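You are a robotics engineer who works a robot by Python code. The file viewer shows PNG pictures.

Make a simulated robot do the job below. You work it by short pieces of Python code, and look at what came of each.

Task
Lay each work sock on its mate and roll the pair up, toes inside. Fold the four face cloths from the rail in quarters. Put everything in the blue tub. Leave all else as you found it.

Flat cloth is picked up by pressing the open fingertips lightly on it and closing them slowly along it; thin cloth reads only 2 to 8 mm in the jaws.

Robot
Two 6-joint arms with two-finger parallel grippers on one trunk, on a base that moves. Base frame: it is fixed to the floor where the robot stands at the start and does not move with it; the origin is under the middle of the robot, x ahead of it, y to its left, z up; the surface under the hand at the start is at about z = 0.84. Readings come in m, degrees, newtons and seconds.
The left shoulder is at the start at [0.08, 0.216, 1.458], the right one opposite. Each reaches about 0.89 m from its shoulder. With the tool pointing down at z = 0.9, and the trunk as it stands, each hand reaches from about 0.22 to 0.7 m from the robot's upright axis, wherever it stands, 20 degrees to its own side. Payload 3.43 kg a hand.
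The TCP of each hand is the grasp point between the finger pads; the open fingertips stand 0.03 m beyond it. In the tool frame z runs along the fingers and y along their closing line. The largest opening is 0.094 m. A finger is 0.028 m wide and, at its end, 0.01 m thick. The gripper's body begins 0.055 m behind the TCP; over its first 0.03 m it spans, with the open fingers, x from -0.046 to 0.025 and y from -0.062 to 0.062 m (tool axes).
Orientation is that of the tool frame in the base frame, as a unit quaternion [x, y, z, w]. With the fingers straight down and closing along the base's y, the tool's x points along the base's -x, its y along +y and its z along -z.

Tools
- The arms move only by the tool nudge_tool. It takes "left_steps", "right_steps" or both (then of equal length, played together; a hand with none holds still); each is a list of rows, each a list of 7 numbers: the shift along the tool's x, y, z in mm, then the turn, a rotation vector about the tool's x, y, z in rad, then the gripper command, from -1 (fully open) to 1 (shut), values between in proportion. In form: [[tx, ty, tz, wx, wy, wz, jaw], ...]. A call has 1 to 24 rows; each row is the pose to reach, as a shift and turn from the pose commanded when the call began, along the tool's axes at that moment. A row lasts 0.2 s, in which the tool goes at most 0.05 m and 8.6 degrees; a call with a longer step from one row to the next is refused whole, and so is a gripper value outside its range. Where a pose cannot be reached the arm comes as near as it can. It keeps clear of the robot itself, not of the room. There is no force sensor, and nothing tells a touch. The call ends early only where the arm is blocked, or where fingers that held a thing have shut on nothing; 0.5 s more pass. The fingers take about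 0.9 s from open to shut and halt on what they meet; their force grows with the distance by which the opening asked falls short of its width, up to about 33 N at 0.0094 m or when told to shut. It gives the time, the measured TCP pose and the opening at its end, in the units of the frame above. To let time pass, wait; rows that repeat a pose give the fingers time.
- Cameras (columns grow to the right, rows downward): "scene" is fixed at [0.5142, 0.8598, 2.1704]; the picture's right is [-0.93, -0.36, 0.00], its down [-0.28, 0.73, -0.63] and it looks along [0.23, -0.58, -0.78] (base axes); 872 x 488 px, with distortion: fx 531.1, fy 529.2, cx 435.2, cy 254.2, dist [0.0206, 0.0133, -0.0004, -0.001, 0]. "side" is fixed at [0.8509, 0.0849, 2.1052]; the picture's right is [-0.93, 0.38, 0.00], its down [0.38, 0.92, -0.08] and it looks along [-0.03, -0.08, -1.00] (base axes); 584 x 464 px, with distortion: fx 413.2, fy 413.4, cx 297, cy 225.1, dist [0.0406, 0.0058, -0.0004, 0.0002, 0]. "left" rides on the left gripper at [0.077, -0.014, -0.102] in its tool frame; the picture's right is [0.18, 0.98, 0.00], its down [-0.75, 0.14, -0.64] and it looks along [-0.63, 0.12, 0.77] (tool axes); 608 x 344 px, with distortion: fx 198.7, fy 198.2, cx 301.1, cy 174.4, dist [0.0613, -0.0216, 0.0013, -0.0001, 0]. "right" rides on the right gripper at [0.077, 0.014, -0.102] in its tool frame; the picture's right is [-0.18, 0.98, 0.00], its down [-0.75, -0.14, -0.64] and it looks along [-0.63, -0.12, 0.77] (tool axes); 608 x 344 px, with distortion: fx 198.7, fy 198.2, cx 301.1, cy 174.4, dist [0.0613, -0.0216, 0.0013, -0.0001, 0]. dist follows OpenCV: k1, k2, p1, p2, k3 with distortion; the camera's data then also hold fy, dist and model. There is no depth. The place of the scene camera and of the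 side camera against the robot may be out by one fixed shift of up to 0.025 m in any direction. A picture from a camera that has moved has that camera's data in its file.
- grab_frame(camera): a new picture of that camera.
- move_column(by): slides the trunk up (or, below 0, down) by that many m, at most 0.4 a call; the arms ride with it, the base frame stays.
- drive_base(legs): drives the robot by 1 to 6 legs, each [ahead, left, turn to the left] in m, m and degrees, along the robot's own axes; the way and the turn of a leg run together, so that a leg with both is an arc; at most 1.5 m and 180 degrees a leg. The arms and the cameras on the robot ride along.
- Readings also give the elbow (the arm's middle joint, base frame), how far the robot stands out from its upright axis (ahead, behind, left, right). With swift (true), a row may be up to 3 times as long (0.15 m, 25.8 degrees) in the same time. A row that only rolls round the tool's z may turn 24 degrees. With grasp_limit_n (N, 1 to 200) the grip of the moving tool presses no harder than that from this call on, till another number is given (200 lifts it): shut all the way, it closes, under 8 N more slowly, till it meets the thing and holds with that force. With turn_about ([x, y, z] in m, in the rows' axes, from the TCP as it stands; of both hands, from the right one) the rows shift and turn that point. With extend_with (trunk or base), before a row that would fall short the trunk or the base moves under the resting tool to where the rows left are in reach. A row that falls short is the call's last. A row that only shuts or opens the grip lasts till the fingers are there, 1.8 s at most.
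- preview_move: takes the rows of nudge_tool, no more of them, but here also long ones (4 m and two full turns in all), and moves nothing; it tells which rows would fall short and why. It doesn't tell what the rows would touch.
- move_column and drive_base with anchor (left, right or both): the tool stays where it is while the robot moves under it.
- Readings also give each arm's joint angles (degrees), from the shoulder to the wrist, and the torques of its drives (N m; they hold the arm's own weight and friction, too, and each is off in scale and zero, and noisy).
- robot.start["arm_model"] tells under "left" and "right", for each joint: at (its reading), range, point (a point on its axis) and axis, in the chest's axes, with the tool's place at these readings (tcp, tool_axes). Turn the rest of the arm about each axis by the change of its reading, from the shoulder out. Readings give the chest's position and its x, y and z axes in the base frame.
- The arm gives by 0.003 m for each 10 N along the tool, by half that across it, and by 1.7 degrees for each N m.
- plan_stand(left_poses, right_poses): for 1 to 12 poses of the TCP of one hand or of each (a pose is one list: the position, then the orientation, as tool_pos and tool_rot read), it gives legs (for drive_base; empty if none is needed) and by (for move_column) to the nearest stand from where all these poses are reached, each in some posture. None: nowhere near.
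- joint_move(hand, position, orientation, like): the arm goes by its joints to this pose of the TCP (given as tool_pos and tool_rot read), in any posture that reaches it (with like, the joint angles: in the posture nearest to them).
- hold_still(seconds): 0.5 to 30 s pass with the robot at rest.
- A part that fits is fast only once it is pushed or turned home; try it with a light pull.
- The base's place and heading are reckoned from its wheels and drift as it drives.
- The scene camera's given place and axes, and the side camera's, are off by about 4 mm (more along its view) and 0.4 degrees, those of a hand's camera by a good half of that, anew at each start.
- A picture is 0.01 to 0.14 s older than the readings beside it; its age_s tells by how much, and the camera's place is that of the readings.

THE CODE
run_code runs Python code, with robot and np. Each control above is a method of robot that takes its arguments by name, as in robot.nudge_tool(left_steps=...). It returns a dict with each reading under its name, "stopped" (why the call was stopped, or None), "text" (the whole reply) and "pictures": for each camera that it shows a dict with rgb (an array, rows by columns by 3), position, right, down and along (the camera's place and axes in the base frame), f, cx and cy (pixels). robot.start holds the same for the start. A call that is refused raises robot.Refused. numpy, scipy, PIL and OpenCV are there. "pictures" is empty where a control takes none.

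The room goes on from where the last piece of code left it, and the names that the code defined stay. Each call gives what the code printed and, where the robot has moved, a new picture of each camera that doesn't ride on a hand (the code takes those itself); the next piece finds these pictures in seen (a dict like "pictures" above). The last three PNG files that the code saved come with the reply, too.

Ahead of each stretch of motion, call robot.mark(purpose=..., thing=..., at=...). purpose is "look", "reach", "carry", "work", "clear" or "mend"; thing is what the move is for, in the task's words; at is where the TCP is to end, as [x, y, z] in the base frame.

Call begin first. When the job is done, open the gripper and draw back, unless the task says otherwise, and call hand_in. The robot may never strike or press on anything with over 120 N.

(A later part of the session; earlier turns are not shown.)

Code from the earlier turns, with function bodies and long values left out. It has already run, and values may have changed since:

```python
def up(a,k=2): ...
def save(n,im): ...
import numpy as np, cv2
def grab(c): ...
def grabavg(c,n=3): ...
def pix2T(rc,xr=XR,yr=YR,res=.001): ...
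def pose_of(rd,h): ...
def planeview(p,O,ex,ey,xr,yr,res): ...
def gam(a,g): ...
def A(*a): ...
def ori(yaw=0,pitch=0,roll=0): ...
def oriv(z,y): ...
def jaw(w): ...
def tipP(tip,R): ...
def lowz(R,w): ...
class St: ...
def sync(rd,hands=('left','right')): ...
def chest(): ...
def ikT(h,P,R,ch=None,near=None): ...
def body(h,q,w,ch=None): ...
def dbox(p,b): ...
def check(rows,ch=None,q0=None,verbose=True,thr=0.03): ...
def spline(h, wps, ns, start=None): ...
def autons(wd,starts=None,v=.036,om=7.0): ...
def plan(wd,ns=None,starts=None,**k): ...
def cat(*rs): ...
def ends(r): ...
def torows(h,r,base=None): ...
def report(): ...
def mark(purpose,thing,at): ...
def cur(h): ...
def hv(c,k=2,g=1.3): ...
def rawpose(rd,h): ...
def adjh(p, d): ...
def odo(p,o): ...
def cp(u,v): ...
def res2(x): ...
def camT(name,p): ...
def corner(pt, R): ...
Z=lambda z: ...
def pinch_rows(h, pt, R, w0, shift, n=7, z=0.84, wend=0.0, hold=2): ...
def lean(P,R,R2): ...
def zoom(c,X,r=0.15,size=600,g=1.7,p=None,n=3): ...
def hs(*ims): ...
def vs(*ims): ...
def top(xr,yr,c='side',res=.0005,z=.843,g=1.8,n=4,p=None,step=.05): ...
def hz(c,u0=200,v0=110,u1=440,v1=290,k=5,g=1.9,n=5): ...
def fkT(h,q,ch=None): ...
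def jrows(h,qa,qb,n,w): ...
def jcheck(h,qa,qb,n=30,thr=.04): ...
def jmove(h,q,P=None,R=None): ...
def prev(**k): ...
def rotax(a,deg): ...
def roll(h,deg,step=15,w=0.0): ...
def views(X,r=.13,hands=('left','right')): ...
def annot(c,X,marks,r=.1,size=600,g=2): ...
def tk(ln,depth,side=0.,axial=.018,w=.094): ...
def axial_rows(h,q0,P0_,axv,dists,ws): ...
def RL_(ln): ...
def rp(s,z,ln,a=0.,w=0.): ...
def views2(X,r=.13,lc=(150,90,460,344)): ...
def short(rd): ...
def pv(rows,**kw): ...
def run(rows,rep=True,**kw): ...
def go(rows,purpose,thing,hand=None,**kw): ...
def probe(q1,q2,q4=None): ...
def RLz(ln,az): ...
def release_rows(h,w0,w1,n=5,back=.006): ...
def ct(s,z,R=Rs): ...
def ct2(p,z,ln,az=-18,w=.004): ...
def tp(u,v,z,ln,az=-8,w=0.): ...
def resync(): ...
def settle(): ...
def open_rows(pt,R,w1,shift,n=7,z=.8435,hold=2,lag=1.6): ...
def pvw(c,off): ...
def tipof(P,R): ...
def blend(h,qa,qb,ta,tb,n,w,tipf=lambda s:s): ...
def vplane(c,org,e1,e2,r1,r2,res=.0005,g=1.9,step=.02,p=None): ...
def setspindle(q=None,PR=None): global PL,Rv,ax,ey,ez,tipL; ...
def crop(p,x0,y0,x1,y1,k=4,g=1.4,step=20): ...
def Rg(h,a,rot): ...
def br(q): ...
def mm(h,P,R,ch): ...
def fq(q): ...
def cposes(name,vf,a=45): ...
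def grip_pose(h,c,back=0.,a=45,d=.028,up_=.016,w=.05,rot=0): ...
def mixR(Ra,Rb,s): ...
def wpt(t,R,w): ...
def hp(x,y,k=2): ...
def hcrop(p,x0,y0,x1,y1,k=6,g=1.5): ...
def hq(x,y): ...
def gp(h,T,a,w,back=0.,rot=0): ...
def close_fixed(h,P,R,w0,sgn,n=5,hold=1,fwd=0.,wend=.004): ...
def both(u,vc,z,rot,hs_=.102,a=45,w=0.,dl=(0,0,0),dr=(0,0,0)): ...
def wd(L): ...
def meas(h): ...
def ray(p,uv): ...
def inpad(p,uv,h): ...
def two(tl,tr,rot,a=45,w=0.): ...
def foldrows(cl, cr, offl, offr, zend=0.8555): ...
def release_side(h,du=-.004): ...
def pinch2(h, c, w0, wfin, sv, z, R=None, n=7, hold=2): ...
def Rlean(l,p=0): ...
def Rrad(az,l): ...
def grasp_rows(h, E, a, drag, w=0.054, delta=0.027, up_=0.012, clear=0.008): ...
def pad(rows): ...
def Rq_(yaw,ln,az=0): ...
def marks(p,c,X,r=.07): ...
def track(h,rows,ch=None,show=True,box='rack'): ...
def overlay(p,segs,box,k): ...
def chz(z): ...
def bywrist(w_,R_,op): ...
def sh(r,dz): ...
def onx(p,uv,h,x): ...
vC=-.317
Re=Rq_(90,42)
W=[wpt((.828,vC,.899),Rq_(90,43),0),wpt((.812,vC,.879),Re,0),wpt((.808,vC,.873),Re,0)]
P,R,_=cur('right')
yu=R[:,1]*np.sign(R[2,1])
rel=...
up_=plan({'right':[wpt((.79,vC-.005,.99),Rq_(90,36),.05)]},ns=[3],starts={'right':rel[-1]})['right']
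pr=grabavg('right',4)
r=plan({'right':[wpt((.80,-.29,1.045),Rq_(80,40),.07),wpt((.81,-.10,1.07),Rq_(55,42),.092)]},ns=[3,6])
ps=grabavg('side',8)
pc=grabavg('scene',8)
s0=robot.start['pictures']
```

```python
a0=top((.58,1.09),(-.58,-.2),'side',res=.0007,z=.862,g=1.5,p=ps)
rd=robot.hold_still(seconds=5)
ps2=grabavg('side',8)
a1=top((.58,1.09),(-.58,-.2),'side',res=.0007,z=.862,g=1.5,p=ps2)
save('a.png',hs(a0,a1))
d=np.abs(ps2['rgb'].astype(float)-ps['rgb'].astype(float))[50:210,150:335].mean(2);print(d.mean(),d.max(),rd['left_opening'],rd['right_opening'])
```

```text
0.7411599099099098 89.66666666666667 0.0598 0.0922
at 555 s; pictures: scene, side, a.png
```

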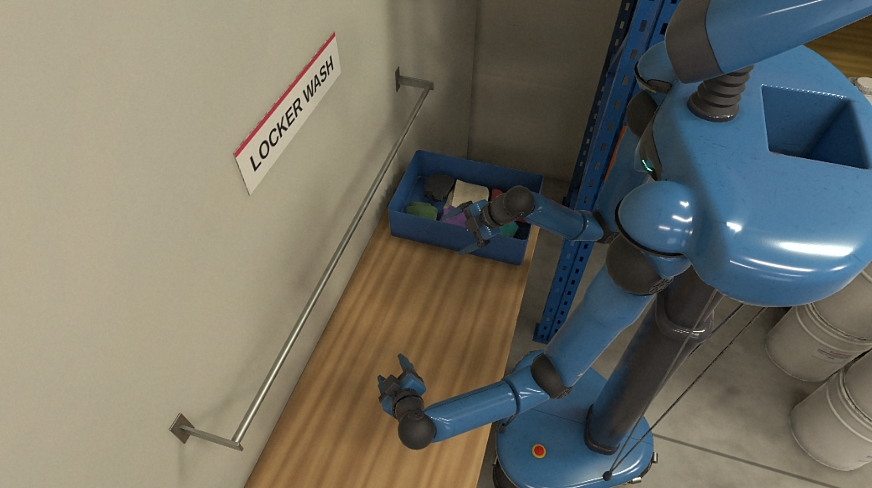

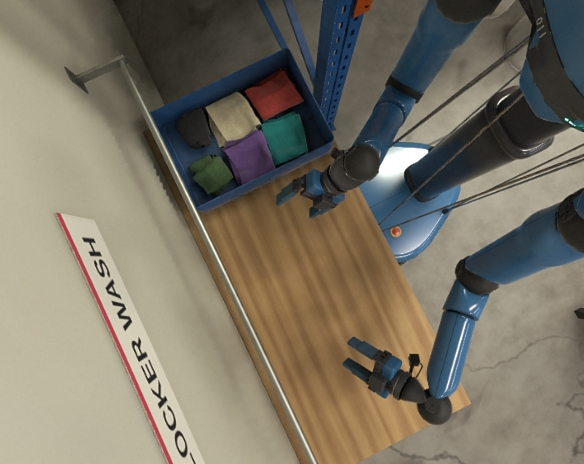

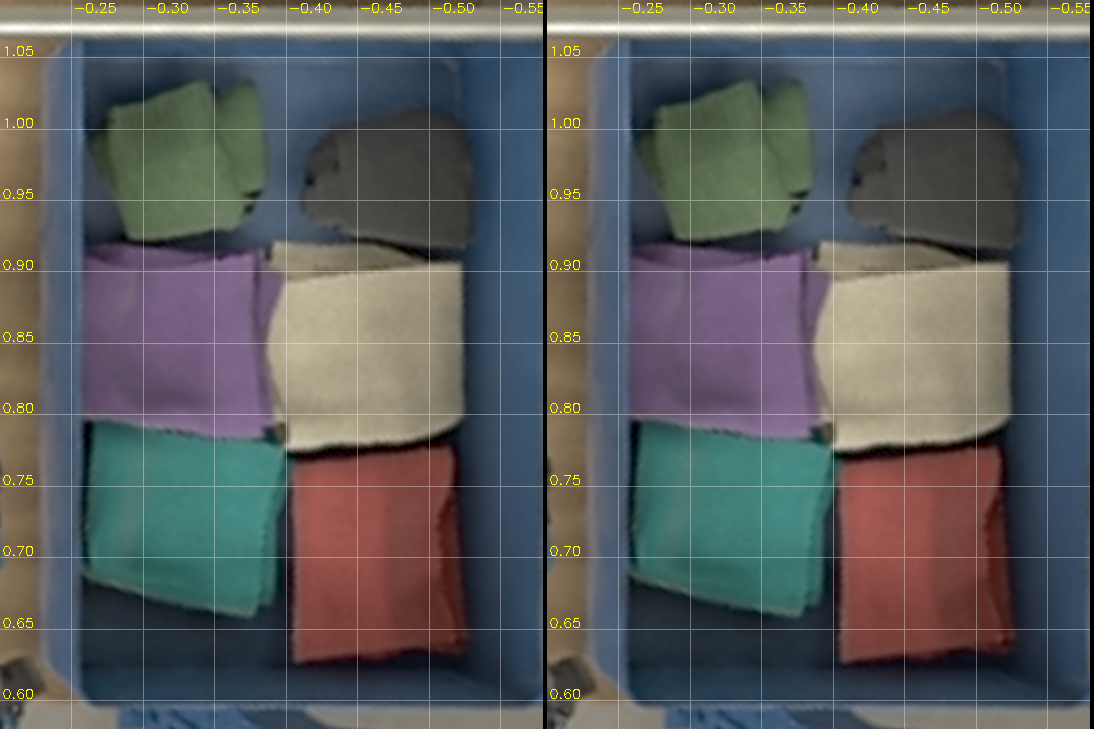

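Request:
hand_in()

```text
Handed in.
```

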